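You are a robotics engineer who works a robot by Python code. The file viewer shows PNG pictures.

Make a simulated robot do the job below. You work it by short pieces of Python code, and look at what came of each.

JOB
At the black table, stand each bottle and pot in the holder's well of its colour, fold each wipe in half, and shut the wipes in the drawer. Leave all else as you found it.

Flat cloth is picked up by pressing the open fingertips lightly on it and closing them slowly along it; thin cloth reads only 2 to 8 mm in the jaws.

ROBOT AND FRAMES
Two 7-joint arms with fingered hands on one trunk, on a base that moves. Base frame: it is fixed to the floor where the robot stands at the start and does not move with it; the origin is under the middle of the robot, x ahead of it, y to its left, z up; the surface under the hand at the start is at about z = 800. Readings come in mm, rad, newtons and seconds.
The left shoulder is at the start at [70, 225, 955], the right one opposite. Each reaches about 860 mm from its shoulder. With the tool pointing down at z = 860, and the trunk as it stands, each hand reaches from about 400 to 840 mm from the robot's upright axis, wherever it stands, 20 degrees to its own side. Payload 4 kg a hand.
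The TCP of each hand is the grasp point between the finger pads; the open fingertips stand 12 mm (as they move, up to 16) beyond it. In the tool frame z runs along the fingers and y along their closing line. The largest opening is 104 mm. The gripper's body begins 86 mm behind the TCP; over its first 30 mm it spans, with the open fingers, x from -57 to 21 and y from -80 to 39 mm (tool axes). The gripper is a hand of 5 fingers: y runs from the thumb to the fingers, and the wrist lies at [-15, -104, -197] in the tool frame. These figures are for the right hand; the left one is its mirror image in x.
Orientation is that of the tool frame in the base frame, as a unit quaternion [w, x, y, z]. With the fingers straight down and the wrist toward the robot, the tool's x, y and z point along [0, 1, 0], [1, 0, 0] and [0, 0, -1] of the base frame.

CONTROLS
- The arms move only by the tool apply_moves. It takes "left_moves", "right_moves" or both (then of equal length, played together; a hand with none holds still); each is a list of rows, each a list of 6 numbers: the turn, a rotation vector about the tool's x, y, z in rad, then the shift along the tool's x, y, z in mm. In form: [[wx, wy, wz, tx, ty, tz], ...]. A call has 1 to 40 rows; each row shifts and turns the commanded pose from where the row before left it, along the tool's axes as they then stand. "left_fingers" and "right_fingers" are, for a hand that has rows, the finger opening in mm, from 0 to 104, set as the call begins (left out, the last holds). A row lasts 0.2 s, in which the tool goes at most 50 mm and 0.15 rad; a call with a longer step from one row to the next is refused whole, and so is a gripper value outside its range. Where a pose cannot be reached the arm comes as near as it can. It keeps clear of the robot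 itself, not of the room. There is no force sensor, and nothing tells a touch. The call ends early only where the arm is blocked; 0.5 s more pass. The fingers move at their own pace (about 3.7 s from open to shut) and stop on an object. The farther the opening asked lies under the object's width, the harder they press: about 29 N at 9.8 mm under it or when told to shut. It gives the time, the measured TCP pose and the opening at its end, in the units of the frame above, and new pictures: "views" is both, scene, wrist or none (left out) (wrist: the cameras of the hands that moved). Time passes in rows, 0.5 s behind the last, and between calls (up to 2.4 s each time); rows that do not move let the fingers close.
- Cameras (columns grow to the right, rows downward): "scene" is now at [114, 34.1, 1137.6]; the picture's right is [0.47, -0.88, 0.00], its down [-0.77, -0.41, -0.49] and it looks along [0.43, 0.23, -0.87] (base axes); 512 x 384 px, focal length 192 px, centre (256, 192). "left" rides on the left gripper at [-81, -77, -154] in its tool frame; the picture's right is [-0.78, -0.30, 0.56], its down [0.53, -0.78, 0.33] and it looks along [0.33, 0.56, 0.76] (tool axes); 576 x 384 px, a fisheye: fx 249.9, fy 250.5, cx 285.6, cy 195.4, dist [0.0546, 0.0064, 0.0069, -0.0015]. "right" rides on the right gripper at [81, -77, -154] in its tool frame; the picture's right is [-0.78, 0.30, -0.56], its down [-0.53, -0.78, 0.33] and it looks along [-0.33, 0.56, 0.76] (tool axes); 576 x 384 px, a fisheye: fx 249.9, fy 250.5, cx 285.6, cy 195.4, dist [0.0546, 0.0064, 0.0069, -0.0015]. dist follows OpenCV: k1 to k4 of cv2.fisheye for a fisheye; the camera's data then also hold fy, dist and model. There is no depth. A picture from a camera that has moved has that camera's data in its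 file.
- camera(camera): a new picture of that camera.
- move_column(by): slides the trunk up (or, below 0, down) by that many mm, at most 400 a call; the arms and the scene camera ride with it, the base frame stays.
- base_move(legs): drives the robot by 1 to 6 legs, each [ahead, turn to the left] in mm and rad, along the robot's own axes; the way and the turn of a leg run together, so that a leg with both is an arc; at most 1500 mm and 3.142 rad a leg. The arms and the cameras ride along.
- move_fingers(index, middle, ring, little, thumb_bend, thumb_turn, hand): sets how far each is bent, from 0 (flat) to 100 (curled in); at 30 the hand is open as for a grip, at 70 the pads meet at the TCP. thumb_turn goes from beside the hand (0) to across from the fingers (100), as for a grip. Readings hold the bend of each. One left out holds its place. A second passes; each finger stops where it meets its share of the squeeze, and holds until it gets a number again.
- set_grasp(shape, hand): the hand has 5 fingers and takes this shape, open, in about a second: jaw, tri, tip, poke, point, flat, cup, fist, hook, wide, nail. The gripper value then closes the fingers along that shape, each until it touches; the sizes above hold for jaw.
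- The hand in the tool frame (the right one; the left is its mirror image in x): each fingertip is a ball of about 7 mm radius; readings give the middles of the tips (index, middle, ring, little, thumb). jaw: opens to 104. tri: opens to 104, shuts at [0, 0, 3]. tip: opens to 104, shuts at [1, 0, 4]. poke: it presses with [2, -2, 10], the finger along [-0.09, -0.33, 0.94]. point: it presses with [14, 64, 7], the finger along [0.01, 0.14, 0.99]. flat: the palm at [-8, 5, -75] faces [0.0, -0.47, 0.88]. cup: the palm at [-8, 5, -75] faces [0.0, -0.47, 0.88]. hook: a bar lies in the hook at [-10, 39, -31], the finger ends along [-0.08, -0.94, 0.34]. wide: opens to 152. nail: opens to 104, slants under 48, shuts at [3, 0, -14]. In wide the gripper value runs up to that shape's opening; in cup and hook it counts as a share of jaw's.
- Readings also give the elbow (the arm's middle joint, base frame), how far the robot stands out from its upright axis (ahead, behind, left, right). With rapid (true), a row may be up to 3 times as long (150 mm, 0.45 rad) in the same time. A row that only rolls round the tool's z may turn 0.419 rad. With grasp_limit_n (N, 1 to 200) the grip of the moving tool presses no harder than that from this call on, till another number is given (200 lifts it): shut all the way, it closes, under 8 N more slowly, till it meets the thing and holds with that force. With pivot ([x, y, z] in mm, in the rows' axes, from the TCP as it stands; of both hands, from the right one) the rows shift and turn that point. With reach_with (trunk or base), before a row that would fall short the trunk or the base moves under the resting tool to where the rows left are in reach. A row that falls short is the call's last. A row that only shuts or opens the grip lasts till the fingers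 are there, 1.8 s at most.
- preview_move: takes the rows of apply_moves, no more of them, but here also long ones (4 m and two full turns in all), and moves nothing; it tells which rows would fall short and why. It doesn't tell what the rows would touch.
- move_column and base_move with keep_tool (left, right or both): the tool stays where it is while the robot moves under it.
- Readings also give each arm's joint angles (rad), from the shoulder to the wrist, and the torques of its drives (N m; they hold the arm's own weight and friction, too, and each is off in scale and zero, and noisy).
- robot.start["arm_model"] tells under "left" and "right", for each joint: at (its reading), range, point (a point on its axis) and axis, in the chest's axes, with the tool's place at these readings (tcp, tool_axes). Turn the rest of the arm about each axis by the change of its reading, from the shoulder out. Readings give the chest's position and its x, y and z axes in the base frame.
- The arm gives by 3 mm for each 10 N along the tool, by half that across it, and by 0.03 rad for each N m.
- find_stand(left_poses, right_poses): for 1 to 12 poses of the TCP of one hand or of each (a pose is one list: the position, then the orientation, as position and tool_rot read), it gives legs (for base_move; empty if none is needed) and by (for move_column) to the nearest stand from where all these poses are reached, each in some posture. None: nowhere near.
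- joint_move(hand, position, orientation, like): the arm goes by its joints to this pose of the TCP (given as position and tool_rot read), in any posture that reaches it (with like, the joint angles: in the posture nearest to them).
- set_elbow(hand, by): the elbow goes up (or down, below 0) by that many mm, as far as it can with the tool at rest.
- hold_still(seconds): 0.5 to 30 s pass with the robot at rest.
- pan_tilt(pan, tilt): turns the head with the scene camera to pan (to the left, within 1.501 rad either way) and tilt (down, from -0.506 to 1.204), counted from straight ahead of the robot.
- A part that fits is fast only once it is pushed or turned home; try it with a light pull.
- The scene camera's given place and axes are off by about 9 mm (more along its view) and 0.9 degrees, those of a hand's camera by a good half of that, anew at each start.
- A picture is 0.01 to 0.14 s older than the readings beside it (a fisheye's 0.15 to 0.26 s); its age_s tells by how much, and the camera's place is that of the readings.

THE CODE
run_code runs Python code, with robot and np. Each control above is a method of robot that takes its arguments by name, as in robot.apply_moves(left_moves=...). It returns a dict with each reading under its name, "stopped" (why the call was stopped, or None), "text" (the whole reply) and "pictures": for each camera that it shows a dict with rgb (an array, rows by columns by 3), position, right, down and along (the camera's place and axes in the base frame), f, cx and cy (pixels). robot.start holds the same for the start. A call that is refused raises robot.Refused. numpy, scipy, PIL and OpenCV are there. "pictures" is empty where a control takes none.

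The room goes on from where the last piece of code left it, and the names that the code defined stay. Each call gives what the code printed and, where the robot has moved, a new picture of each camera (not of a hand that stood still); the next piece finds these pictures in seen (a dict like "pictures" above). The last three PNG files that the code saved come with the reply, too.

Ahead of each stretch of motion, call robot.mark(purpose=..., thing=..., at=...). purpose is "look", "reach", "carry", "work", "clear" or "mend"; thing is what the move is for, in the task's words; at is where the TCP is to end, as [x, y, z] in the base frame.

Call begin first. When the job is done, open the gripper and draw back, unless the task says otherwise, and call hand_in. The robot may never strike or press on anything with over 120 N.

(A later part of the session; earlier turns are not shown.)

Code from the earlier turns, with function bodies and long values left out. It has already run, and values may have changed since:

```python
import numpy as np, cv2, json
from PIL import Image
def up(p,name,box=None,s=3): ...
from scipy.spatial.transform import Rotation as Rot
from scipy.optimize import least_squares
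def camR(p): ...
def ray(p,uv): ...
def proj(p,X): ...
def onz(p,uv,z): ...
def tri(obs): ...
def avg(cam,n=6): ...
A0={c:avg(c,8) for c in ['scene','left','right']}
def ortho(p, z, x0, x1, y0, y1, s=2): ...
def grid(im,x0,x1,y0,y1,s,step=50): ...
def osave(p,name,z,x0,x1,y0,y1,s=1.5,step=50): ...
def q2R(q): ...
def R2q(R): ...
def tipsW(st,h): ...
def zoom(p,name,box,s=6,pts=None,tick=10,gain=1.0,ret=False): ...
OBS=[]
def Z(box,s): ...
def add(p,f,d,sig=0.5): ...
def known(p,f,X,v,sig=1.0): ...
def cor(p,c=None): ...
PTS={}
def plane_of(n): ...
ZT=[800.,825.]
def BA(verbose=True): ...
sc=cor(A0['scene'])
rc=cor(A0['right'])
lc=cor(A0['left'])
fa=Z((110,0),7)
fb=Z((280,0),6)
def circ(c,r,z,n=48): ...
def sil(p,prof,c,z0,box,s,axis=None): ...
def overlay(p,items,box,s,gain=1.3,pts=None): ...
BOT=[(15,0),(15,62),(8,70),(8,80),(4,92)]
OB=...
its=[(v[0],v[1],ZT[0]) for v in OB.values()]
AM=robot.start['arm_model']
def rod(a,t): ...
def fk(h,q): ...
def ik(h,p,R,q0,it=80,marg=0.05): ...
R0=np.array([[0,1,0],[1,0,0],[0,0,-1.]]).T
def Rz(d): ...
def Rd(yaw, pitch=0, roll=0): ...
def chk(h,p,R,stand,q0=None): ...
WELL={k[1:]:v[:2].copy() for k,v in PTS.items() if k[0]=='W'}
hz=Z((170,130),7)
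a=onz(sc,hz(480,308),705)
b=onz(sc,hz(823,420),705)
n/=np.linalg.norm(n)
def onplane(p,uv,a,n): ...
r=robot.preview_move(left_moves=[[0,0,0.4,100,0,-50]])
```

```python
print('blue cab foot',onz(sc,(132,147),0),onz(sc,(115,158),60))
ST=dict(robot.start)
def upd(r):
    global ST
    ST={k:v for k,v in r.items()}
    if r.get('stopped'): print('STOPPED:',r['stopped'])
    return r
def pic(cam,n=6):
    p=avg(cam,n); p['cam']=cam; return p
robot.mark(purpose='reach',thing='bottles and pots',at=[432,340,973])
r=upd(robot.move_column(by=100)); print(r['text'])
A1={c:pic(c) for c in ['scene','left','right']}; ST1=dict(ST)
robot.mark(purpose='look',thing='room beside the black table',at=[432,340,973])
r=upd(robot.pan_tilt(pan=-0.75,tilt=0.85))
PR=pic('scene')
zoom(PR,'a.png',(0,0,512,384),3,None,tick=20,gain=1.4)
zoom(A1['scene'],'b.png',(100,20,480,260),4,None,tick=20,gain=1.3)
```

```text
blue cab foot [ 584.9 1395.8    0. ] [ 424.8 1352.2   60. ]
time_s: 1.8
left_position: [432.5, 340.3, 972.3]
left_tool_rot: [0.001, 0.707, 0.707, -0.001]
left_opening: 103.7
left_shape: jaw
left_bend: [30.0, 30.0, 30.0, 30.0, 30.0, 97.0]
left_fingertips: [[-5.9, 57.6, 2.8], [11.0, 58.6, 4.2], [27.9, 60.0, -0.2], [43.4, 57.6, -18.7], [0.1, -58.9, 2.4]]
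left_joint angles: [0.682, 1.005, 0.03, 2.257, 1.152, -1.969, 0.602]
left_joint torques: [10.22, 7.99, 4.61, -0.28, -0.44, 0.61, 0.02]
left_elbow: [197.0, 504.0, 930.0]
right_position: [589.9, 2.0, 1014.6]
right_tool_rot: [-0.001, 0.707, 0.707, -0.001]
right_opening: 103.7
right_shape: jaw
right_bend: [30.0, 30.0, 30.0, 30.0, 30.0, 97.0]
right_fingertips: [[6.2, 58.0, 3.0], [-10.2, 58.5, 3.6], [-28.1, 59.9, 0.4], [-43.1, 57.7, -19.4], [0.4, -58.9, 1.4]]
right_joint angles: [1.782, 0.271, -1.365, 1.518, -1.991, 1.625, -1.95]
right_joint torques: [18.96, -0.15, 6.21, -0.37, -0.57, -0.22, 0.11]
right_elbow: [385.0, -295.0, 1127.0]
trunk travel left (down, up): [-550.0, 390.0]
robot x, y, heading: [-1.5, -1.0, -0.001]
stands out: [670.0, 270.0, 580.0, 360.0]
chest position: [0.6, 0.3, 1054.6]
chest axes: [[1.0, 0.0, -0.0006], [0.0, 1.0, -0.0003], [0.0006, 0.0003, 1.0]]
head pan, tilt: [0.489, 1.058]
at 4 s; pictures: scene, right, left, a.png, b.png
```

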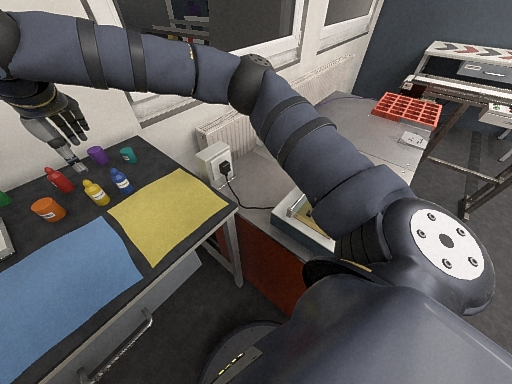

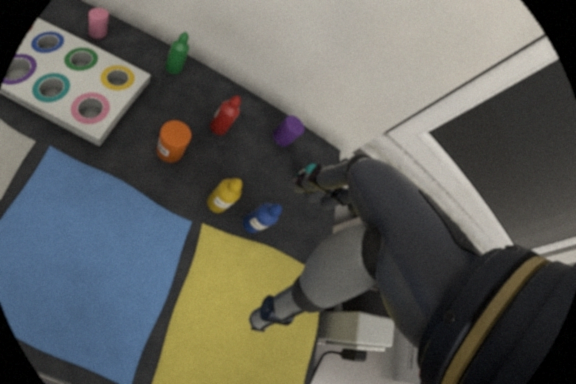

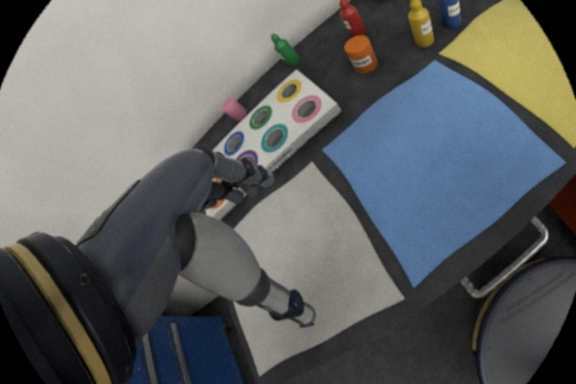

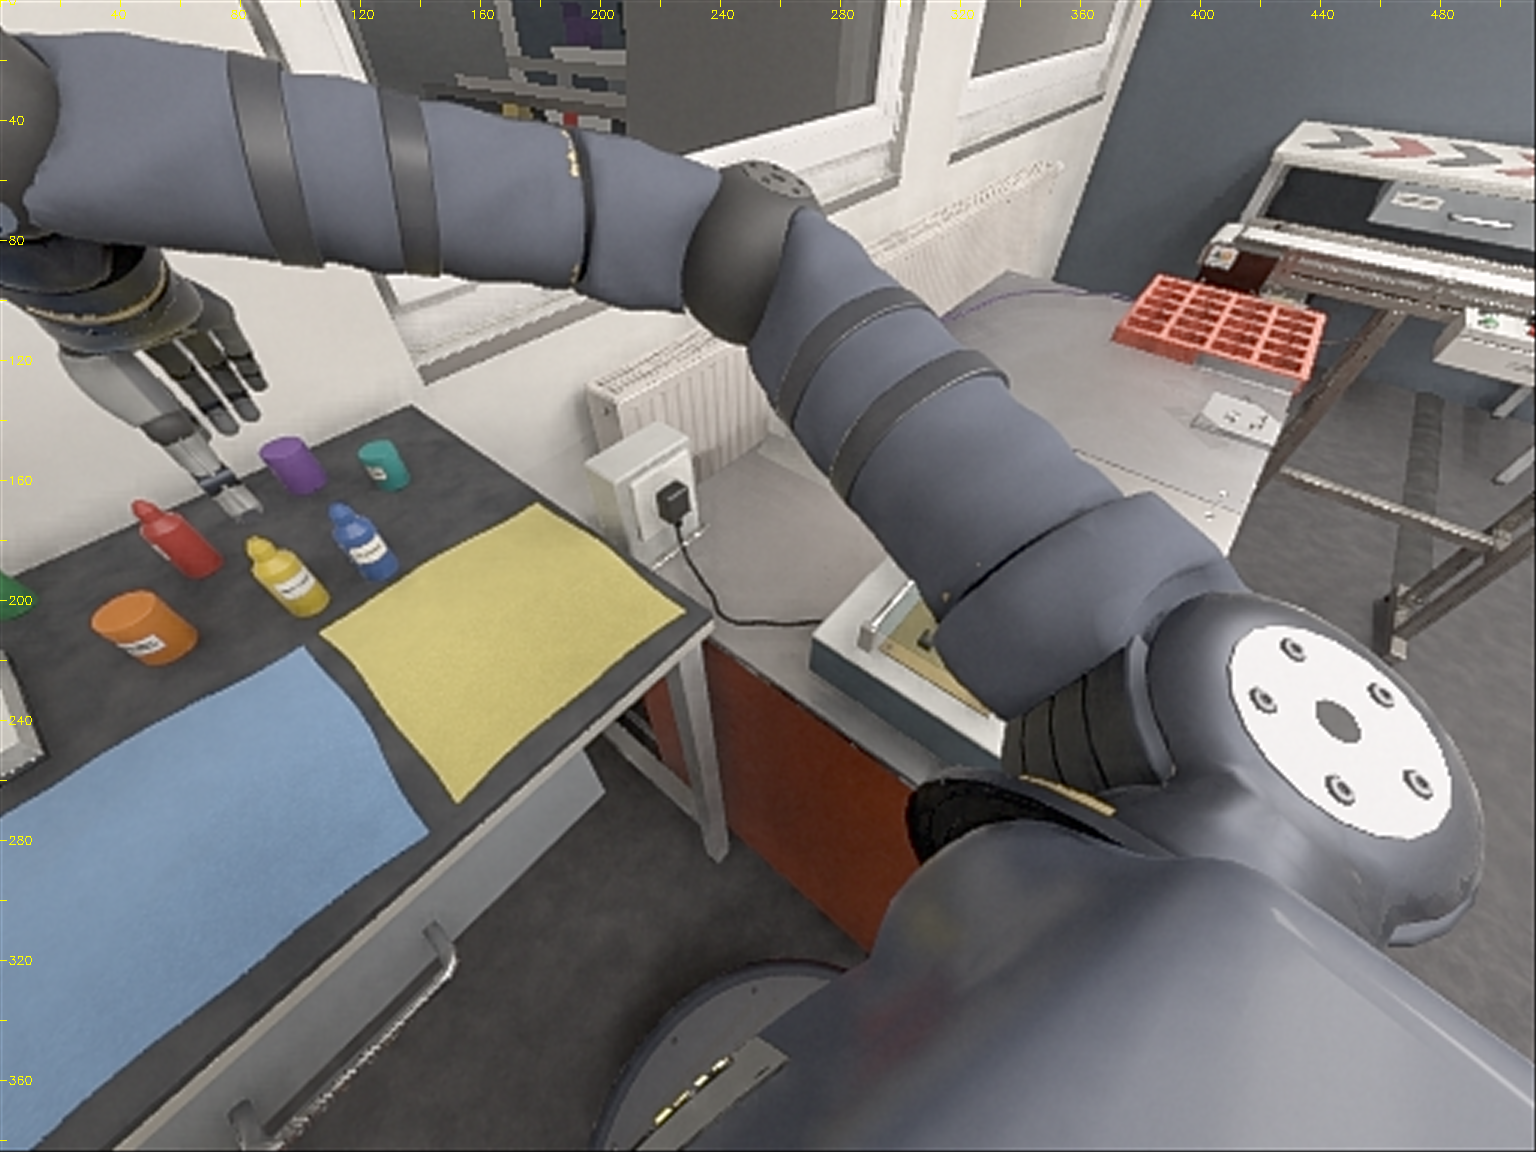

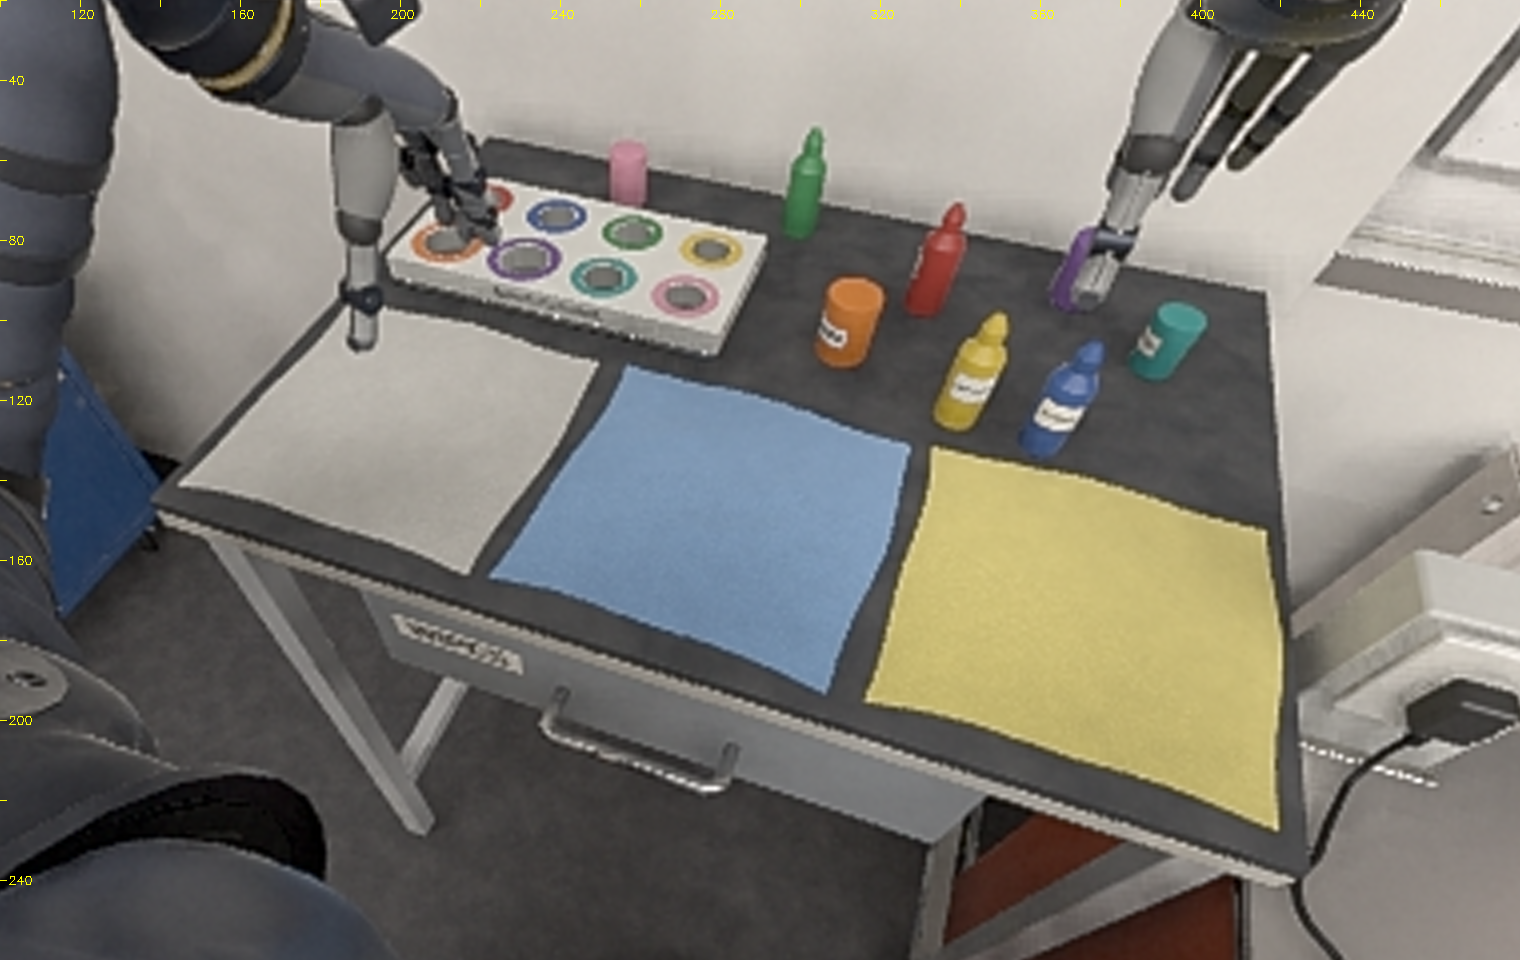

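```python
from scipy.ndimage import map_coordinates, gaussian_filter, gaussian_filter1d
def samp(p,uv):
    im=p['rgb']
    return np.stack([map_coordinates(im[...,k],[uv[...,1],uv[...,0]],order=1,mode='constant',cval=0) for k in range(3)],-1)
RO=dict(red=29,blue=29,green=29,yellow=29,pink=30,teal=30,purple=34,orange=34)
def ringfit(p,name,c0=None,dbg=False):
    q=cor(p); z=ZT[1]; c=np.array(PTS['W'+name][:2] if c0 is None else c0,float); r0=RO[name]
    for it,w in enumerate([6,4,3]):
        a=np.linspace(0,2*np.pi,90,endpoint=False); rs=np.arange(r0-w-3,r0+w+3,0.2)
        X=np.stack([c[0]+np.outer(np.cos(a),rs),c[1]+np.outer(np.sin(a),rs),np.full((90,len(rs)),z)],-1)
        I=samp(q,proj(q,X))
        v=I.min(-1)  # white is high in its least channel
        g=gaussian_filter1d(v,4,axis=1,order=1,mode='nearest')
        g[:,:15]=0; g[:,-15:]=0
        k=g.argmax(1); ok=[]
        for i in range(90):
            ki=k[i]; o=I[i,min(ki+15,len(rs)-1)]; n_=I[i,max(ki-15,0)]
            sat_in=(n_.max()-n_.min())/(n_.max()+1); sat_o=(o.max()-o.min())/(o.max()+1)
            ok.append(15<ki<len(rs)-16 and sat_in>0.17 and sat_o<0.2 and o.min()>115 and o.min()-n_.min()>20)
        ok=np.array(ok)
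        if ok.sum()<30: return None
        # centroid of gradient
        rr=[]
        for i in range(90):
            gg=np.clip(g[i]-0.5*g[i].max(),0,None); gg[np.abs(np.arange(len(rs))-k[i])>14]=0
            rr.append((gg*rs).sum()/(gg.sum()+1e-9))
        rr=np.array(rr)
        P=c+np.stack([rr*np.cos(a),rr*np.sin(a)],-1)[ok]
        s=least_squares(lambda x:np.r_[np.linalg.norm(P-x[:2],axis=1)-x[2],(x[2]-RO[name])*0.5],[c[0],c[1],r0],loss='soft_l1',f_scale=0.4)
        c=s.x[:2]
    cover=np.linalg.norm([np.cos(a[ok]).mean(),np.sin(a[ok]).mean()])
    return dict(c=c,r=s.x[2],n=int(ok.sum()),rms=np.sqrt(np.mean(s.fun**2)),cover=cover,uv=proj(q,[c[0],c[1],z]))
PTS['Worange']=np.array([668.5,519.5,825])
PR['cam']='scene'
for tag,D in (('0',A0),('1',A1)):
    for c,p in D.items():
        for n in RO:
            f_=ringfit(p,n)
            if f_: print(tag,c,n,f_['c'],'r%.1f n%d rms%.2f cov%.2f'%(f_['r'],f_['n'],f_['rms'],f_['cover']))
```

```text
0 scene red [743.2 530. ] r28.8 n61 rms0.70 cov0.34
0 scene blue [753.1 452.6] r28.7 n64 rms0.42 cov0.09
0 scene green [763.8 375.3] r28.8 n86 rms0.65 cov0.02
0 scene yellow [774.  297.7] r29.2 n62 rms0.51 cov0.13
0 scene pink [698.8 288. ] r29.8 n90 rms0.49 cov0.00
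0 scene teal [688.4 365.8] r29.8 n77 rms0.44 cov0.16
0 scene purple [678.1 443.1] r33.8 n49 rms0.54 cov0.37
0 left red [744.8 530.1] r28.6 n61 rms0.50 cov0.35
0 left blue [754.8 452.8] r28.8 n88 rms0.32 cov0.02
0 left green [765.  375.2] r28.7 n81 rms0.29 cov0.11
0 left yellow [775.5 297.4] r29.1 n77 rms0.31 cov0.10
0 left pink [699.3 287.7] r30.0 n90 rms0.13 cov0.00
0 left teal [689.1 365.4] r29.9 n90 rms0.18 cov0.00
0 left purple [679.3 443. ] r33.7 n52 rms0.23 cov0.47
0 right green [764.6 376.2] r29.0 n65 rms0.11 cov0.34
0 right yellow [774.8 298.1] r29.1 n82 rms0.13 cov0.09
0 right pink [698.4 287.7] r30.1 n90 rms0.11 cov0.00
0 right teal [688.4 366. ] r29.9 n61 rms0.10 cov0.40
1 scene red [741.3 529.3] r29.2 n32 rms0.68 cov0.78
1 scene blue [751.9 452.1] r28.8 n71 rms0.54 cov0.02
1 scene green [762.3 374.5] r28.8 n90 rms0.61 cov0.00
1 scene yellow [772.6 297.6] r29.5 n51 rms0.41 cov0.22
1 scene pink [697.5 287.6] r29.9 n90 rms0.66 cov0.00
1 scene teal [687.3 364.9] r29.9 n82 rms0.55 cov0.09
1 scene purple [677.5 442.8] r33.9 n59 rms0.68 cov0.22
1 scene orange [667.1 519.9] r34.3 n34 rms0.40 cov0.48
1 left blue [753.5 452.1] r28.5 n85 rms0.32 cov0.06
1 left green [763.7 375.2] r28.4 n90 rms0.23 cov0.00
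1 left yellow [773.7 297.8] r29.0 n85 rms0.21 cov0.02
1 left pink [698.2 288.1] r29.7 n90 rms0.15 cov0.00
1 left teal [688.3 365.4] r29.7 n90 rms0.15 cov0.00
1 left purple [678.1 442.7] r33.7 n35 rms0.18 cov0.77
1 right blue [754.6 453.1] r28.6 n90 rms0.14 cov0.00
1 right green [764.6 375.2] r28.8 n90 rms0.12 cov0.00
1 right yellow [774.8 297.4] r28.9 n77 rms0.13 cov0.13
1 right pink [698.9 287.3] r29.8 n90 rms0.10 cov0.00
1 right teal [688.8 365.1] r29.7 n90 rms0.09 cov0.00
1 right purple [678.6 443. ] r33.8 n54 rms0.13 cov0.50
at 4 s; pictures: none, as the robot has not moved
```

```python
OBS=[o for o in OBS if o[1][0]!='W']
def addrings(p,names=None):
    out={}
    for n in (names or RO):
        u=proj(cor(p),PTS['W'+n])
        if not(0<u[0]<p['rgb'].shape[1] and 0<u[1]<p['rgb'].shape[0]): continue
        f_=ringfit(p,n)
        if f_ and f_['cover']<0.52 and f_['rms']<0.8 and abs(f_['r']-RO[n])<1.0:
            OBS.append((p,'W'+n,f_['uv'],(0.2 if p['cam']=='scene' else 0.25)*(1+2*f_['cover']))); out[n]=f_['c'].round(1).tolist()
    return out
def cornerfit(p,name):
    q=cor(p); c=PTS[name]; s=3; W=26
    o=ortho(q,c[2],c[0]-W,c[0]+W,c[1]-W,c[1]+W,s).astype(float).max(-1)
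    lo,hi=np.percentile(o,30),np.percentile(o,92)
    if hi-lo<35 or o.min()<8: return None
    m=(o>(lo+hi)/2).astype(np.uint8)
    n,lab=cv2.connectedComponents(m)
    sx=-1 if name[1]=='F' else 1; sy=-1 if name[2]=='L' else 1
    l=lab[int((W-sx*12)*s),int((W-sy*12)*s)]
    if l==0: return None
    cs,_=cv2.findContours((lab==l).astype(np.uint8),cv2.RETR_EXTERNAL,cv2.CHAIN_APPROX_NONE)
    P=max(cs,key=len)[:,0].astype(float); P=np.stack([c[0]+W-P[:,1]/s,c[1]+W-P[:,0]/s],-1)
    d=P-c[:2]; dist=np.linalg.norm(d,axis=1)
    L=[]
    for ax in (0,1):
        sel=(dist>5)&(dist<22)&(np.abs(d[:,ax])>1.3*np.abs(d[:,1-ax]))
        if sel.sum()<20: return None
        Q=P[sel]; mu=Q.mean(0); u,sv,vt=np.linalg.svd(Q-mu); 
        if sv[1]/np.sqrt(len(Q))>0.6: return None
        L.append((vt[1],vt[1]@mu))
    X=np.linalg.solve([L[0][0],L[1][0]],[L[0][1],L[1][1]])
    if np.linalg.norm(X-c[:2])>6: return None
    return proj(q,[X[0],X[1],c[2]])
CN=[n for n in PTS if plane_of(n)=='cloth']
def addcorners(p):
    out=[]
    for n in CN:
        u=proj(cor(p),PTS[n])
        if not(10<u[0]<p['rgb'].shape[1]-10 and 10<u[1]<p['rgb'].shape[0]-10): continue
        uv=cornerfit(p,n)
        if uv is not None: OBS.append((p,n,uv,0.35 if p['cam']=='scene' else 0.45)); out.append(n)
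    return out
OBS=[o for o in OBS if o[1] not in CN]
for p in list(A0.values())+list(A1.values())+[PR]:
    print(p['cam'],list(addrings(p)),addcorners(p))
BA()
```

```text
scene ['red', 'blue', 'green', 'yellow', 'pink', 'teal', 'purple'] ['bFR', 'bNL', 'bNR', 'wFR', 'wNL', 'wNR', 'yFL', 'yFR', 'yNL']
left ['red', 'blue', 'green', 'yellow', 'pink', 'teal', 'purple'] ['bFL', 'bNL', 'wFR', 'wNR']
right ['green', 'yellow', 'pink', 'teal'] ['bFL', 'bFR', 'yFL', 'yFR']
scene ['blue', 'green', 'yellow', 'pink', 'teal', 'purple', 'orange'] ['bFL', 'bNL', 'bNR', 'wNR', 'yFL', 'yNL']
left ['blue', 'green', 'yellow', 'pink', 'teal'] ['bFL', 'bFR', 'bNL', 'wFR', 'wNR', 'yFL']
right ['blue', 'green', 'yellow', 'pink', 'teal', 'purple'] ['bFL', 'bFR', 'wFR', 'yFL']
scene [] ['bFR', 'bNR', 'yFL', 'yFR', 'yNL', 'yNR']
scene [-4.3  1.6 -4. ] [0.43, 0.2, -0.28] [1.  1.2 0.6]
left [3.  1.1 0.2] [-0.31, 0.99, -0.1] [0.7 0.8 1. ]
right [ 1.6 -5.8 -2.7] [-0.33, -0.5, 0.34] [0.6 0.7 0.9]
z [799.8 827.1] [0.9 0.8] cost 29.90661886692417 244
Wblue [749.4 449.9 827. ] [1.5 1.1 0.9]
Wgreen [759.7 373.2 827. ] [1.4 0.9 0.8]
Worange [664.3 517.3 827.1] [2.5 2.2 0.9]
Wpink [695.2 286.5 827.1] [1.1 0.6 0.8]
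Wpurple [674.8 440.5 827.1] [1.4 1.1 0.9]
Wred [738.8 526.2 827.1] [2.2 1.8 0.9]
Wteal [684.9 363.5 827.1] [1.2 0.7 0.8]
Wyellow [770.1 296.2 827.1] [1.4 0.7 0.8]
bFL [618.6 304.3 801.8] [1.1 0.7 1. ]
bFR [642.6  55.4 801.5] [1.1 0.6 1.1]
bNL [367.4 282.9 801.2] [0.7 0.6 1.1]
bNR [391.8  34.4 801.4] [1.  0.6 1.2]
hFR [814.6 257.5 827.1] [1.8 0.9 0.9]
hNR [661.2 238.4 827.1] [1.1 0.7 0.9]
hNRb [659.7 237.9 806.7] [1.4 0.8 1.4]
tFL [890.  622.3 799.8] [4.3 3.2 1.1]
tFR [1002.1 -176.2  799.8] [3.3 1.9 1. ]
wFR [611.3 327.1 801.4] [1.2 0.8 1. ]
wNL [327.5 543.8 801.3] [1.4 2.1 1.2]
wNR [360.9 298.  801.1] [0.7 0.7 1.1]
yFL [649.1  40.7 801.2] [1.1 0.6 1. ]
yFR [ 682.9 -208.1  801.2] [1.3 1.1 1.1]
yNL [398.5  10.4 801.3] [1.  0.5 1.2]
yNR [ 429.9 -238.4  801.3] [1.5 1.3 1.2]
[('left', 'known', [-1.7, -2.9]), ('right', 'known', [0.2, 1.2]), ('right', 'known', [-1.2, 1.4]), ('right', 'known', [1.0, -0.9])]
at 4 s; pictures: none, as the robot has not moved
```

```python
HUE=dict(orange=22,teal=175,pink=340,purple=275,yellow=50,red=0,green=135,blue=222)
def colscore(I,name):
    I=np.asarray(I,np.float32)
    hsv=cv2.cvtColor(I.reshape(-1,1,3)/255,cv2.COLOR_RGB2HSV).reshape(I.shape)
    dh=np.abs((hsv[...,0]-HUE[name]+180)%360-180)
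    return hsv[...,1]*hsv[...,2]*255*np.clip((28-dh)/12,0,1)
def prof_of(name,r,h,lid=1.0):
    if name in('yellow','red','green','blue'): return [(r,0.5),(r,h-31),(9,h-22),(9,h-13),(4,h)]
    return [(r,0.5),(r+lid,h)]
def silpts(p,prof,c,z0,axis=(0,0),parts=None):
    # outline sample points (3D params): side lines of the first segment, lower and upper rim
    out=[]
    cam=np.array(p['position']); 
    a0=np.arctan2(cam[1]-c[1],cam[0]-c[0]); D=np.hypot(cam[0]-c[0],cam[1]-c[1])
    for i in (0,):
        for t in np.linspace(0.08,0.92,10):
            da=np.arccos(np.clip(prof[i][0]/D,-1,1))
            out+= [(i,t,a0+da),(i,t,a0-da)]
    da=np.arccos(np.clip(prof[0][0]/D,-1,1))
    out+=[(0,0.,a0+k*da) for k in np.linspace(-0.8,0.8,9)]
    if len(prof)==2: out+=[(0,1.,a0+np.pi+k*(np.pi-da)) for k in np.linspace(-0.85,0.85,11)]
    else:
        out+=[(2,t,a0+sg*np.pi/2) for t in (0.5,0.9) for sg in (1,-1)]+[(3,1.,a0+np.pi+k) for k in (-0.5,0,0.5)]
    return out
def sp3(prof,c,z0,S,axis=(0,0),dr=0):
    S=np.array(S); i=S[:,0].astype(int); t=S[:,1]; a=S[:,2]; pr=np.array(prof,float)
    r=pr[i,0]*(1-t)+pr[i+1,0]*t+dr; h=pr[i,1]*(1-t)+pr[i+1,1]*t
    return np.stack([c[0]+axis[0]*h+r*np.cos(a),c[1]+axis[1]*h+r*np.sin(a),z0+h],-1)
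def edges(q,name,prof,c,z0,w,axis=(0,0)):
    S=silpts(q,prof,c,z0); U=proj(q,sp3(prof,c,z0,S,axis))
    S2=np.array(S); rim=(S2[:,1]==0)|(S2[:,1]==1); Sa=S2.copy(); Sa[rim,2]+=0.01; Sa[~rim,1]+=0.01
    tg=proj(q,sp3(prof,c,z0,Sa,axis))-U; N=np.stack([tg[:,1],-tg[:,0]],-1); N/=np.linalg.norm(N,axis=1,keepdims=True)
    o=proj(q,sp3(prof,c,z0,S,axis,dr=1))-U; N*=np.sign((N*o).sum(1))[:,None]
    ts=np.arange(-w-3,w+3.01,0.2); res=[]
    for k in range(len(S)):
        uv=U[k]+ts[:,None]*N[k]
        if uv.min()<1 or uv[:,0].max()>q['rgb'].shape[1]-2 or uv[:,1].max()>q['rgb'].shape[0]-2: continue
        v=colscore(samp(q,uv),name); g=-gaussian_filter1d(v,3,order=1,mode='nearest'); g[:15]=0; g[-15:]=0
        j=g.argmax()
        if not 15<j<len(ts)-16: continue
        vi,vo=v[j-12],v[j+14]
        if vi<18 or vo>0.3*vi: continue
        gg=np.clip(g-0.5*g[j],0,None); gg[np.abs(np.arange(len(ts))-j)>10]=0
        res.append((S[k],U[k]+N[k]*(gg@ts/gg.sum()),N[k]))
    return res
OBJ={}
def objfit(name,ps,x0,z0=None,fixshape=False):
    z0=ZT[0] if z0 is None else z0
    x=np.array(x0,float); qs=[cor(p) for p in ps]
    for w in (4,2.5,2):
        E=[edges(q,name,prof_of(name,x[2],x[3]),x[:2],z0,w) for q in qs]
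        def res(x):
            r=[]
            for q,e in zip(qs,E):
                if len(e)<4: continue
                U=proj(q,sp3(prof_of(name,x[2],x[3]),x[:2],z0,[k[0] for k in e]))
                r+=list(((U-np.array([k[1] for k in e]))*np.array([k[2] for k in e])).sum(1))
            r+=list((x[2:]-np.array(x0[2:]))*(5 if fixshape else 0.05))
            return np.array(r)
        s=least_squares(res,x,loss='soft_l1',f_scale=0.3); x=s.x
    return x,[len(e) for e in E],np.sqrt(np.mean(s.fun**2))
ALLP=list(A0.values())+list(A1.values())+[PR]
for n,x0 in dict(orange=(728,147,21,55),teal=(839,-98,17,49),pink=(846,424,17,51),purple=(903,-19,20.5,55),yellow=(694,34,16,92),red=(828,102,16,92),green=(886,251,16,92),blue=(695,-36,16,92)).items():
    x,ns,rms=objfit(n,ALLP,x0); OBJ[n]=x; print(n,x,ns,round(rms,2))
its=lambda:[(prof_of(n,x[2],x[3]),x[:2],ZT[0]) for n,x in OBJ.items()]
Image.fromarray(overlay(cor(A1['right']),its(),(70,0,330,245),5.5)).save('a.png')
Image.fromarray(overlay(cor(PR),its(),(0,130,160,235),9)).save('b.png')
```

```text
orange [726.8 147.3  21.5  54.5] [39, 22, 38, 37, 34, 37, 37] 0.36
teal [837.8 -97.7  17.1  47.2] [37, 0, 23, 36, 0, 8, 36] 0.35
pink [851.8 426.9  17.5  47.7] [33, 31, 0, 40, 40, 40, 0] 0.37
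purple [904.4 -17.3  21.2  51.9] [0, 0, 40, 19, 0, 40, 40] 0.29
yellow [693.8  34.7  17.1  90.2] [34, 0, 33, 36, 30, 30, 35] 0.4
red [825.8 102.7  16.1  90.1] [36, 0, 36, 36, 24, 36, 36] 0.33
green [885.9 251.5  15.6  86.8] [36, 31, 27, 36, 36, 36, 13] 0.48
blue [694.6 -34.4  16.3  89.6] [26, 0, 20, 28, 22, 28, 27] 0.4
at 4 s; pictures: a.png, b.png
```

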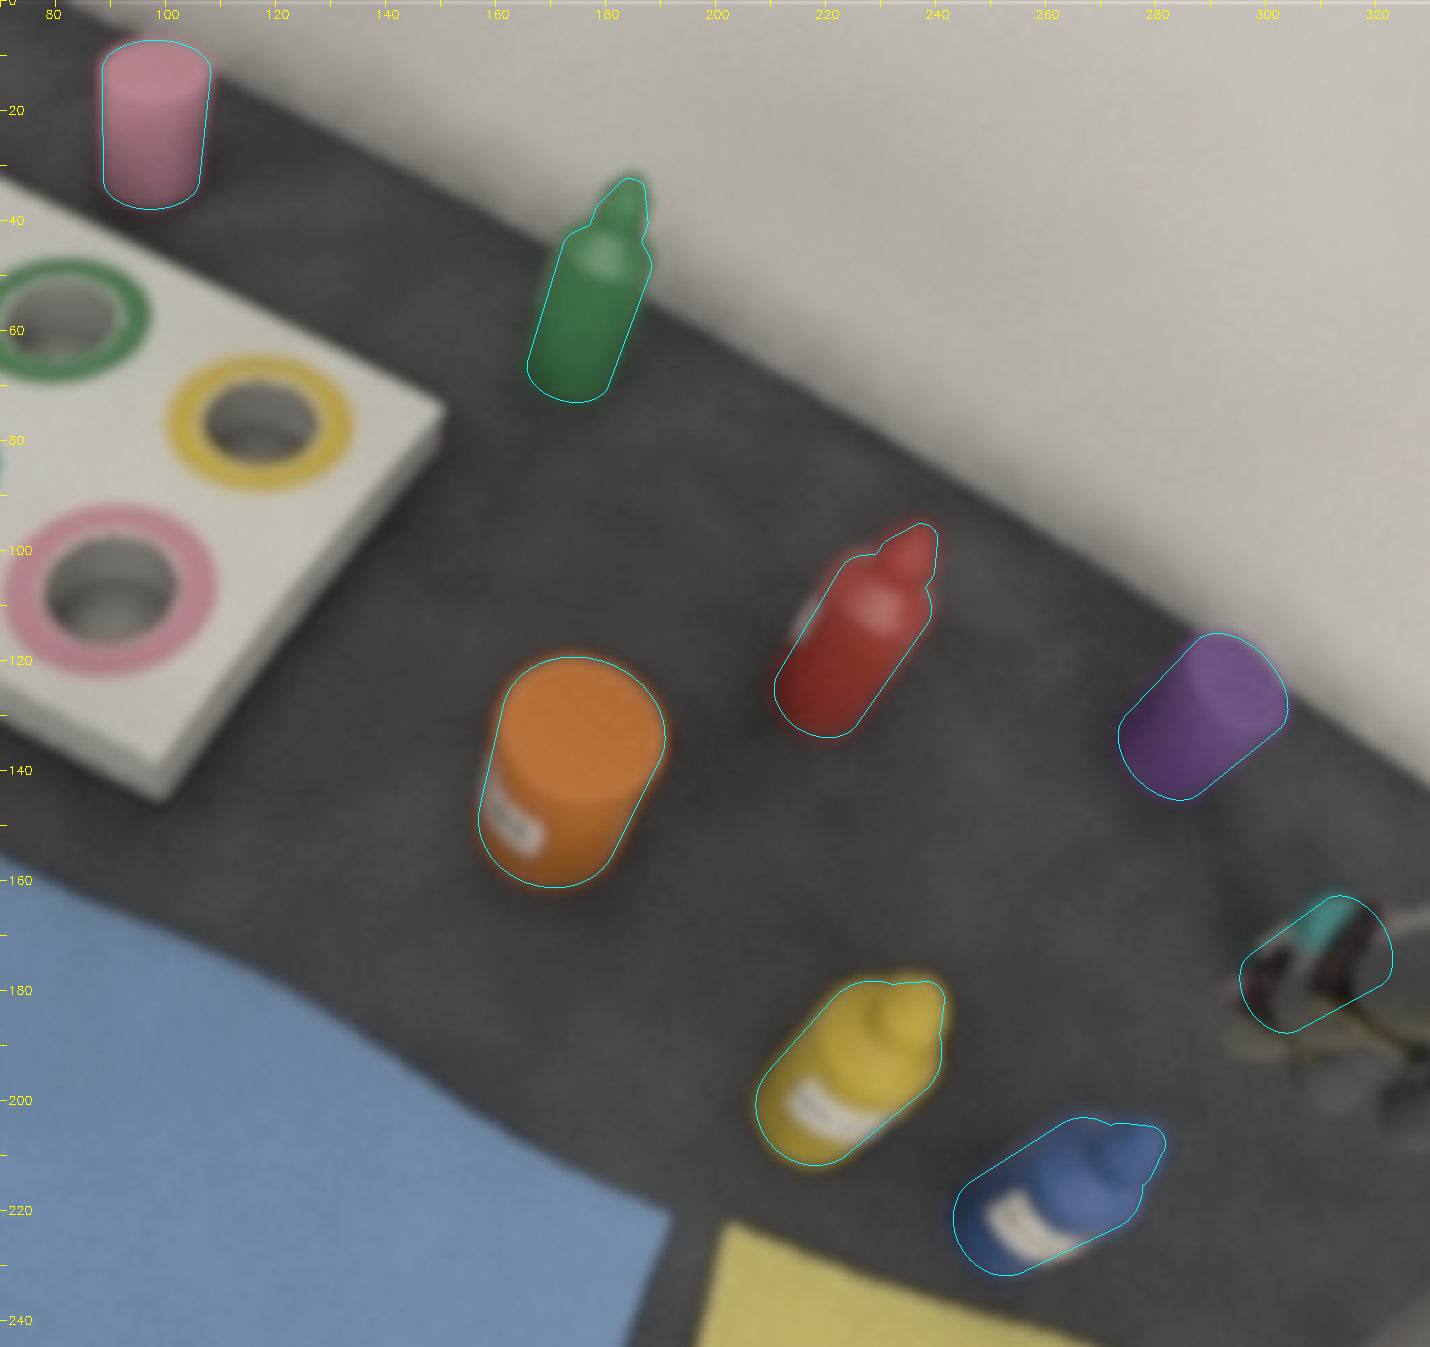

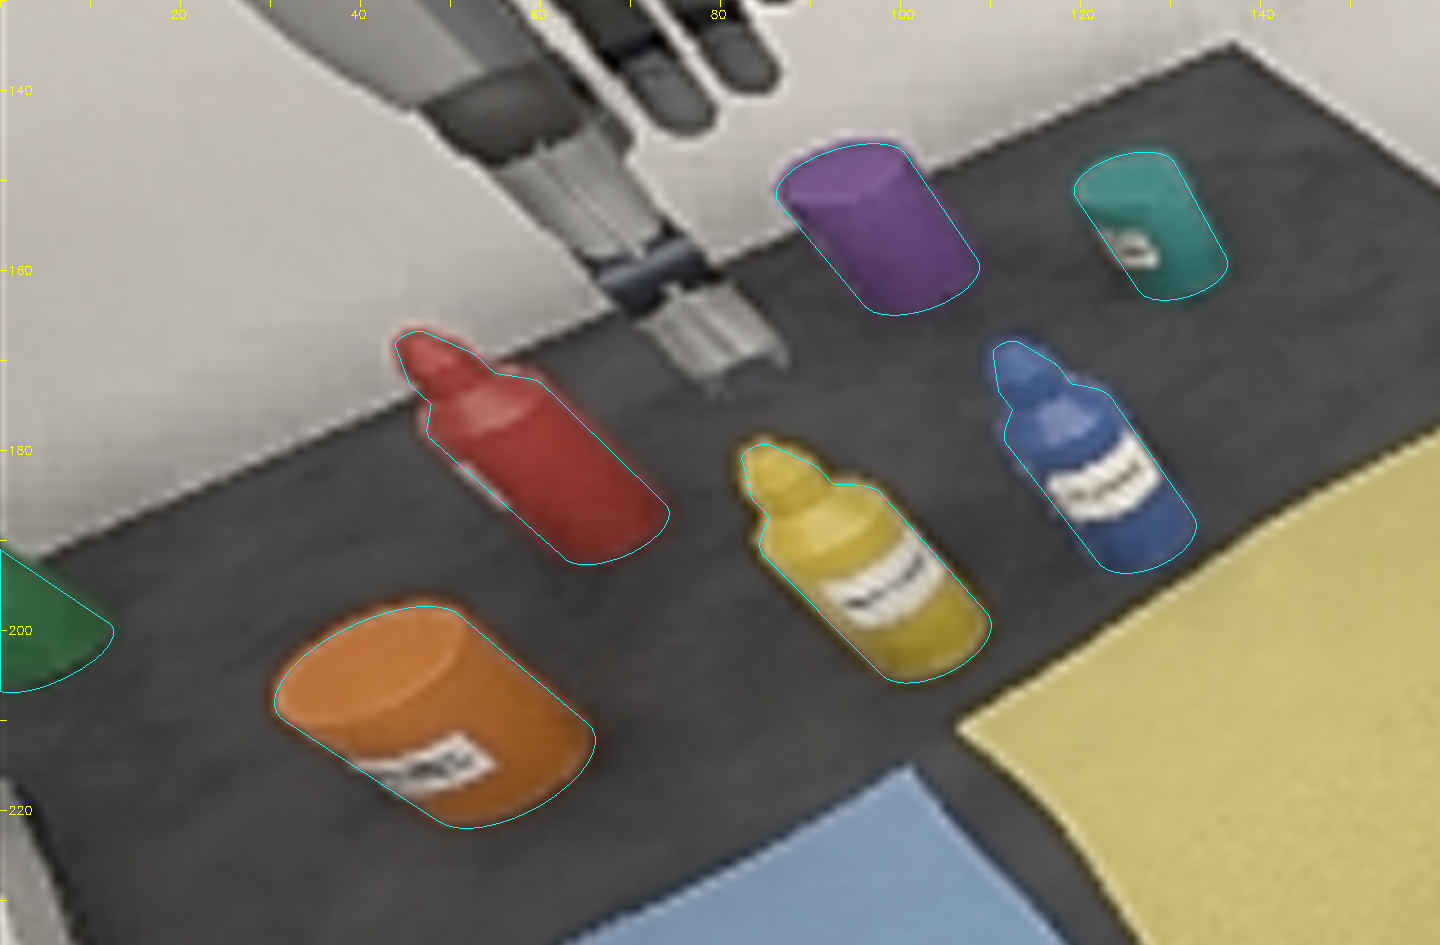

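```python
from scipy.spatial.transform import Slerp
def pose(h,st=None):
    st=st or ST; return np.array(st[h+'_position'],float),q2R(st[h+'_tool_rot'])
def dense(p0,R0_,wps):
    # wps: list of dict(p,R,v,r): v = mm per row on the way to it, r = corner radius at it
    P=[np.array(p0,float)]+[np.array(w['p'],float) for w in wps]
    Rs=[R0_]
    for w in wps: Rs.append(w['R'] if w.get('R') is not None else Rs[-1])
    n=len(P); K=120
    u=np.linspace(0,n-1,(n-1)*K+1)
    X=np.stack([np.interp(u,range(n),[p[k] for p in P]) for k in range(3)],-1)
    for i in range(1,n-1):
        r=wps[i-1].get('r',25); La=np.linalg.norm(P[i]-P[i-1]); Lb=np.linalg.norm(P[i+1]-P[i])
        if r<=0 or La<1e-6 or Lb<1e-6: continue
        ka=max(1,int(min(r/La,0.5 if i>1 else 0.95)*K)); kb=max(1,int(min(r/Lb,0.5 if i<n-2 else 0.95)*K))
        a=X[i*K-ka].copy(); b=X[i*K+kb].copy()
        t=np.r_[np.linspace(0,.5,ka+1)[:-1],np.linspace(.5,1,kb+1)][:,None]
        X[i*K-ka:i*K+kb+1]=(1-t)**2*a+2*t*(1-t)*P[i]+t**2*b
    RR=Slerp(range(n),Rot.from_matrix(np.array(Rs)))(u)
    V=np.array([wps[min(int(x-1e-9) if x>0 else 0,n-2)].get('v',42) for x in u],float)
    return X,RR,V
def timing(ds,V,acc=14):
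    v=V.copy(); v[0]=min(v[0],3); v[-1]=min(v[-1],2)
    for i in range(1,len(v)): v[i]=min(v[i],np.sqrt(v[i-1]**2+2*acc*ds[i-1]))
    for i in range(len(v)-2,-1,-1): v[i]=min(v[i],np.sqrt(v[i+1]**2+2*acc*ds[i]))
    return np.r_[0,np.cumsum(ds/(0.5*(v[1:]+v[:-1]))+1e-7)]
def seglen(X,RR):
    return np.maximum(np.linalg.norm(np.diff(X,axis=0),axis=1),(RR[:-1].inv()*RR[1:]).magnitude()*330)
def torows(X,RR,t,N):
    ts=np.linspace(0,t[-1],N+1)
    Xs=np.stack([np.interp(ts,t,X[:,k]) for k in range(3)],-1); Rs=Slerp(t,RR)(np.clip(ts,0,t[-1]))
    rows=[]
    for i in range(N):
        rows.append(np.r_[(Rs[i].inv()*Rs[i+1]).as_rotvec(),Rs[i].inv().apply(Xs[i+1]-Xs[i])].round(5).tolist())
    return rows,Xs,Rs
def plan(L=None,R=None,start=None,sync=False,minrows=1):
    D={}
    for h,w in (('left',L),('right',R)):
        if w is None: continue
        p,Rm=(start or {}).get(h) or pose(h)
        X,RR,V=dense(p,Rm,w); D[h]=[X,RR,V,seglen(X,RR)]
    if sync and len(D)==2:
        t=timing(np.maximum(D['left'][3],D['right'][3]),np.minimum(D['left'][2],D['right'][2])); TT={h:t for h in D}
    else: TT={h:timing(D[h][3],D[h][2]) for h in D}
    N=max(minrows,int(np.ceil(max(t[-1] for t in TT.values()))))
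    return {h:torows(D[h][0],D[h][1],TT[h],N) for h in D}
def W(p,R=None,v=42,r=25): return dict(p=p,R=R,v=v,r=r)
def show(hs=('left','right')):
    for h in hs:
        p,Rm=pose(h); e=Rot.from_matrix(Rm@R0.T).as_euler('ZYX',degrees=True)
        print(h,p,'yaw/pitch/roll',np.round([e[0],-e[1],e[2]],1),'open',ST[h+'_opening'],'elbow',ST[h+'_elbow'],'q',np.round(ST[h+'_joint angles'],2).tolist())
    print('t',ST['time_s'],'base',ST['robot x, y, heading'],'chest z',ST['chest position'][2])
def go(L=None,R=None,lf=None,rf=None,dry=False,sync=False,start=None,minrows=1,check=True,**kw):
    pl=plan(L,R,start,sync,minrows); args={h+'_moves':pl[h][0] for h in pl}
    N=len(next(iter(args.values())))
    if N>40: raise Exception('too many rows %d'%N)
    if dry or check:
        t=robot.preview_move(**args)['text']
        if dry or not t.startswith('every row is in reach'):
            print(N,'rows;',t)
            if not dry: raise Exception('not in reach')
            return pl
    if lf is not None: args['left_fingers']=lf
    if rf is not None: args['right_fingers']=rf
    r=upd(robot.apply_moves(**args,**kw)); show(list(pl)); return r
robot.mark(purpose='reach',thing='bottles and pots',at=[609,289,972])
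r=upd(robot.pan_tilt(pan=0.4,tilt=0.9))
r=upd(robot.base_move(legs=[[145,-0.1]])); print(r['text'])
A2={c:pic(c) for c in ['scene','left','right']}
```

```text
STOPPED: stopped in leg 1: the robot was blocked (the scanner: something stands in the base's way); the commanded pose is now the measured one
time_s: 10.1
left_position: [541.4, 310.4, 973.0]
left_tool_rot: [0.0, 0.728, 0.685, 0.0]
left_opening: 103.7
left_shape: jaw
left_bend: [30.0, 30.0, 30.0, 30.0, 30.0, 97.0]
left_fingertips: [[-5.9, 57.6, 2.8], [11.0, 58.6, 4.2], [27.9, 60.0, -0.2], [43.4, 57.6, -18.7], [0.1, -58.9, 2.4]]
left_joint angles: [0.686, 1.005, 0.03, 2.255, 1.152, -1.97, 0.602]
left_joint torques: [9.68, 7.18, 4.82, 0.02, -0.5, 0.72, 0.01]
left_elbow: [317.0, 488.0, 931.0]
right_position: [677.2, -37.0, 1015.9]
right_tool_rot: [0.0, 0.728, 0.685, 0.0]
right_opening: 103.7
right_shape: jaw
right_bend: [30.0, 30.0, 30.0, 30.0, 30.0, 97.0]
right_fingertips: [[6.2, 58.0, 3.0], [-10.2, 58.5, 3.6], [-28.1, 59.9, 0.4], [-43.1, 57.7, -19.4], [0.4, -58.9, 1.4]]
right_joint angles: [1.784, 0.271, -1.365, 1.52, -1.991, 1.627, -1.95]
right_joint torques: [17.57, 0.42, 5.9, -0.4, -0.72, -0.35, 0.17]
right_elbow: [455.0, -320.0, 1127.0]
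trunk travel left (down, up): [-550.0, 390.0]
robot x, y, heading: [85.9, -3.8, -0.062]
stands out: [660.0, 270.0, 580.0, 360.0]
chest position: [89.3, -2.6, 1054.6]
chest axes: [[0.9981, -0.0616, -0.0002], [0.0616, 0.9981, -0.0001], [0.0002, 0.0001, 1.0]]
head pan, tilt: [0.401, 0.901]
stopped in leg 1: the robot was blocked (the scanner: something stands in the base's way); the commanded pose is now the measured one
at 10 s; pictures: scene, right, left
```

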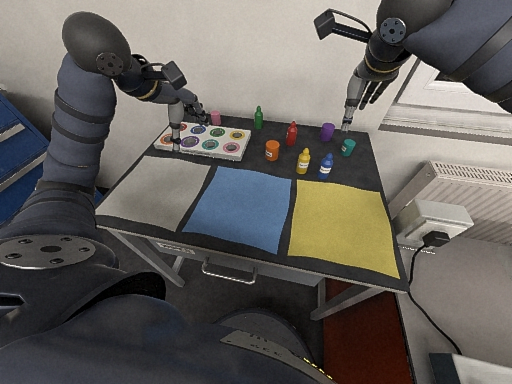

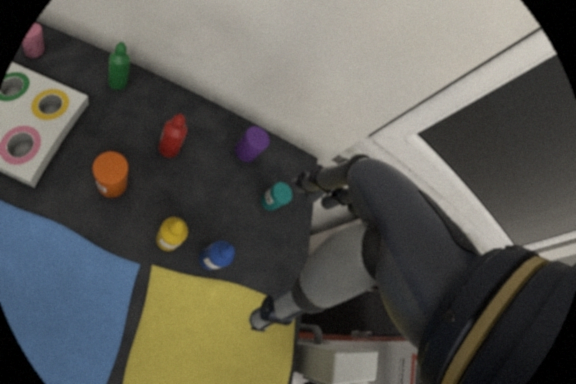

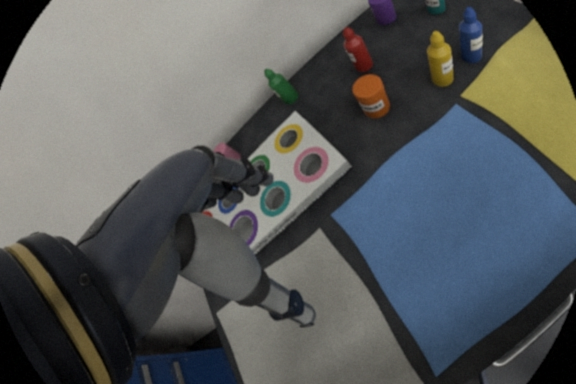

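```python
for hd in (-12,-16,-20):
    st_=(89,-3,hd,1055); sh=np.array(st_[:2])+(Rz(hd)@[70,225,0])[:2]; print(st_,sh)
    for n_ in ('purple','teal','pink','red','orange'):
        s=''
        for c in (OBJ[n_][:2],PTS['W'+n_][:2]):
            yaw=np.degrees(np.arctan2(c[1]-sh[1],c[0]-sh[0]))
            q,e,P,mg=chk('left',[c[0],c[1],838],Rd(yaw),st_)
            s+=' d%.0f yaw%.0f e%.0f m%.2f q4 %.2f elb%s |'%(np.hypot(*(np.array(c)-sh)),yaw,e,mg,q[3],P[3].round())
        print('  ',n_,s)
robot.mark(purpose='reach',thing='bottles and pots',at=[600,200,972])
r=upd(robot.base_move(legs=[[0,-0.22]])); show(); print(ST['chest position'])
A3={c:pic(c) for c in ['scene','left','right']}
```

```text
(89, -3, -12, 1055) [204.3 202.5]
   purple  d734 yaw-17 e0 m0.47 q4 0.50 elb[ 528.  156. 1005.] | d527 yaw27 e0 m0.69 q4 1.82 elb[ 287.  518. 1001.] |
   teal  d701 yaw-25 e0 m0.55 q4 0.87 elb[524. 167. 981.] | d507 yaw19 e0 m0.61 q4 1.91 elb[319. 505. 988.] |
   pink  d685 yaw19 e0 m0.73 q4 1.00 elb[449. 398. 950.] | d498 yaw10 e0 m0.57 q4 1.94 elb[359. 481. 969.] |
   red  d630 yaw-9 e0 m0.67 q4 1.34 elb[493. 322. 948.] | d625 yaw31 e0 m0.72 q4 1.37 elb[339. 491. 966.] |
   orange  d525 yaw-6 e0 m0.60 q4 1.83 elb[441. 411. 957.] | d557 yaw34 e0 m0.64 q4 1.69 elb[270. 513. 963.] |
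(89, -3, -16, 1055) [218.3 194. ]
   purple  d718 yaw-17 e0 m0.66 q4 0.71 elb[540. 175. 984.] | d519 yaw28 e0 m0.58 q4 1.86 elb[292. 500. 953.] |
   teal  d685 yaw-25 e0 m0.67 q4 1.00 elb[537. 177. 969.] | d496 yaw20 e0 m0.56 q4 1.95 elb[ 319.  504. 1002.] |
   pink  d675 yaw20 e0 m0.72 q4 1.07 elb[450. 405. 950.] | d486 yaw11 e0 m0.52 q4 1.99 elb[360. 484. 986.] |
   red  d614 yaw-9 e0 m0.65 q4 1.43 elb[500. 328. 946.] | d617 yaw33 e0 m0.74 q4 1.41 elb[338. 492. 977.] |
   orange  d511 yaw-5 e0 m0.59 q4 1.89 elb[445. 414. 959.] | d551 yaw36 e0 m0.55 q4 1.72 elb[279. 494. 931.] |
(89, -3, -20, 1055) [231.7 184.5]
   purple  d702 yaw-17 e0 m0.79 q4 0.86 elb[551. 187. 969.] | d512 yaw30 e0 m0.49 q4 1.89 elb[298. 480. 924.] |
   teal  d669 yaw-25 e0 m0.74 q4 1.11 elb[548. 184. 959.] | d487 yaw22 e0 m0.53 q4 1.98 elb[321. 486. 953.] |
   pink  d666 yaw21 e0 m0.72 q4 1.13 elb[449. 411. 954.] | d475 yaw12 e0 m0.48 q4 2.03 elb[ 360.  487. 1025.] |
   red  d600 yaw-8 e0 m0.63 q4 1.50 elb[506. 333. 945.] | d611 yaw34 e0 m0.66 q4 1.44 elb[345. 477. 952.] |
   orange  d496 yaw-4 e0 m0.56 q4 1.95 elb[449. 416. 963.] | d546 yaw38 e0 m0.49 q4 1.75 elb[289. 475. 909.] |
left [598.1 204.7 973.4] yaw/pitch/roll [-16.  -0.   0.] open 103.7 elbow [418.0, 427.0, 931.0] q [0.69, 1.0, 0.03, 2.26, 1.15, -1.97, 0.6]
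right [ 656.2 -163.3 1015.4] yaw/pitch/roll [-16.  -0.   0.] open 103.7 elbow [378.0, -392.0, 1127.0] q [1.78, 0.27, -1.36, 1.52, -1.99, 1.62, -1.95]
t 11.7 base [91.7, -3.1, -0.279] chest z 1054.6
[89.4, -3.2, 1054.6]
at 12 s; pictures: scene, right, left
```

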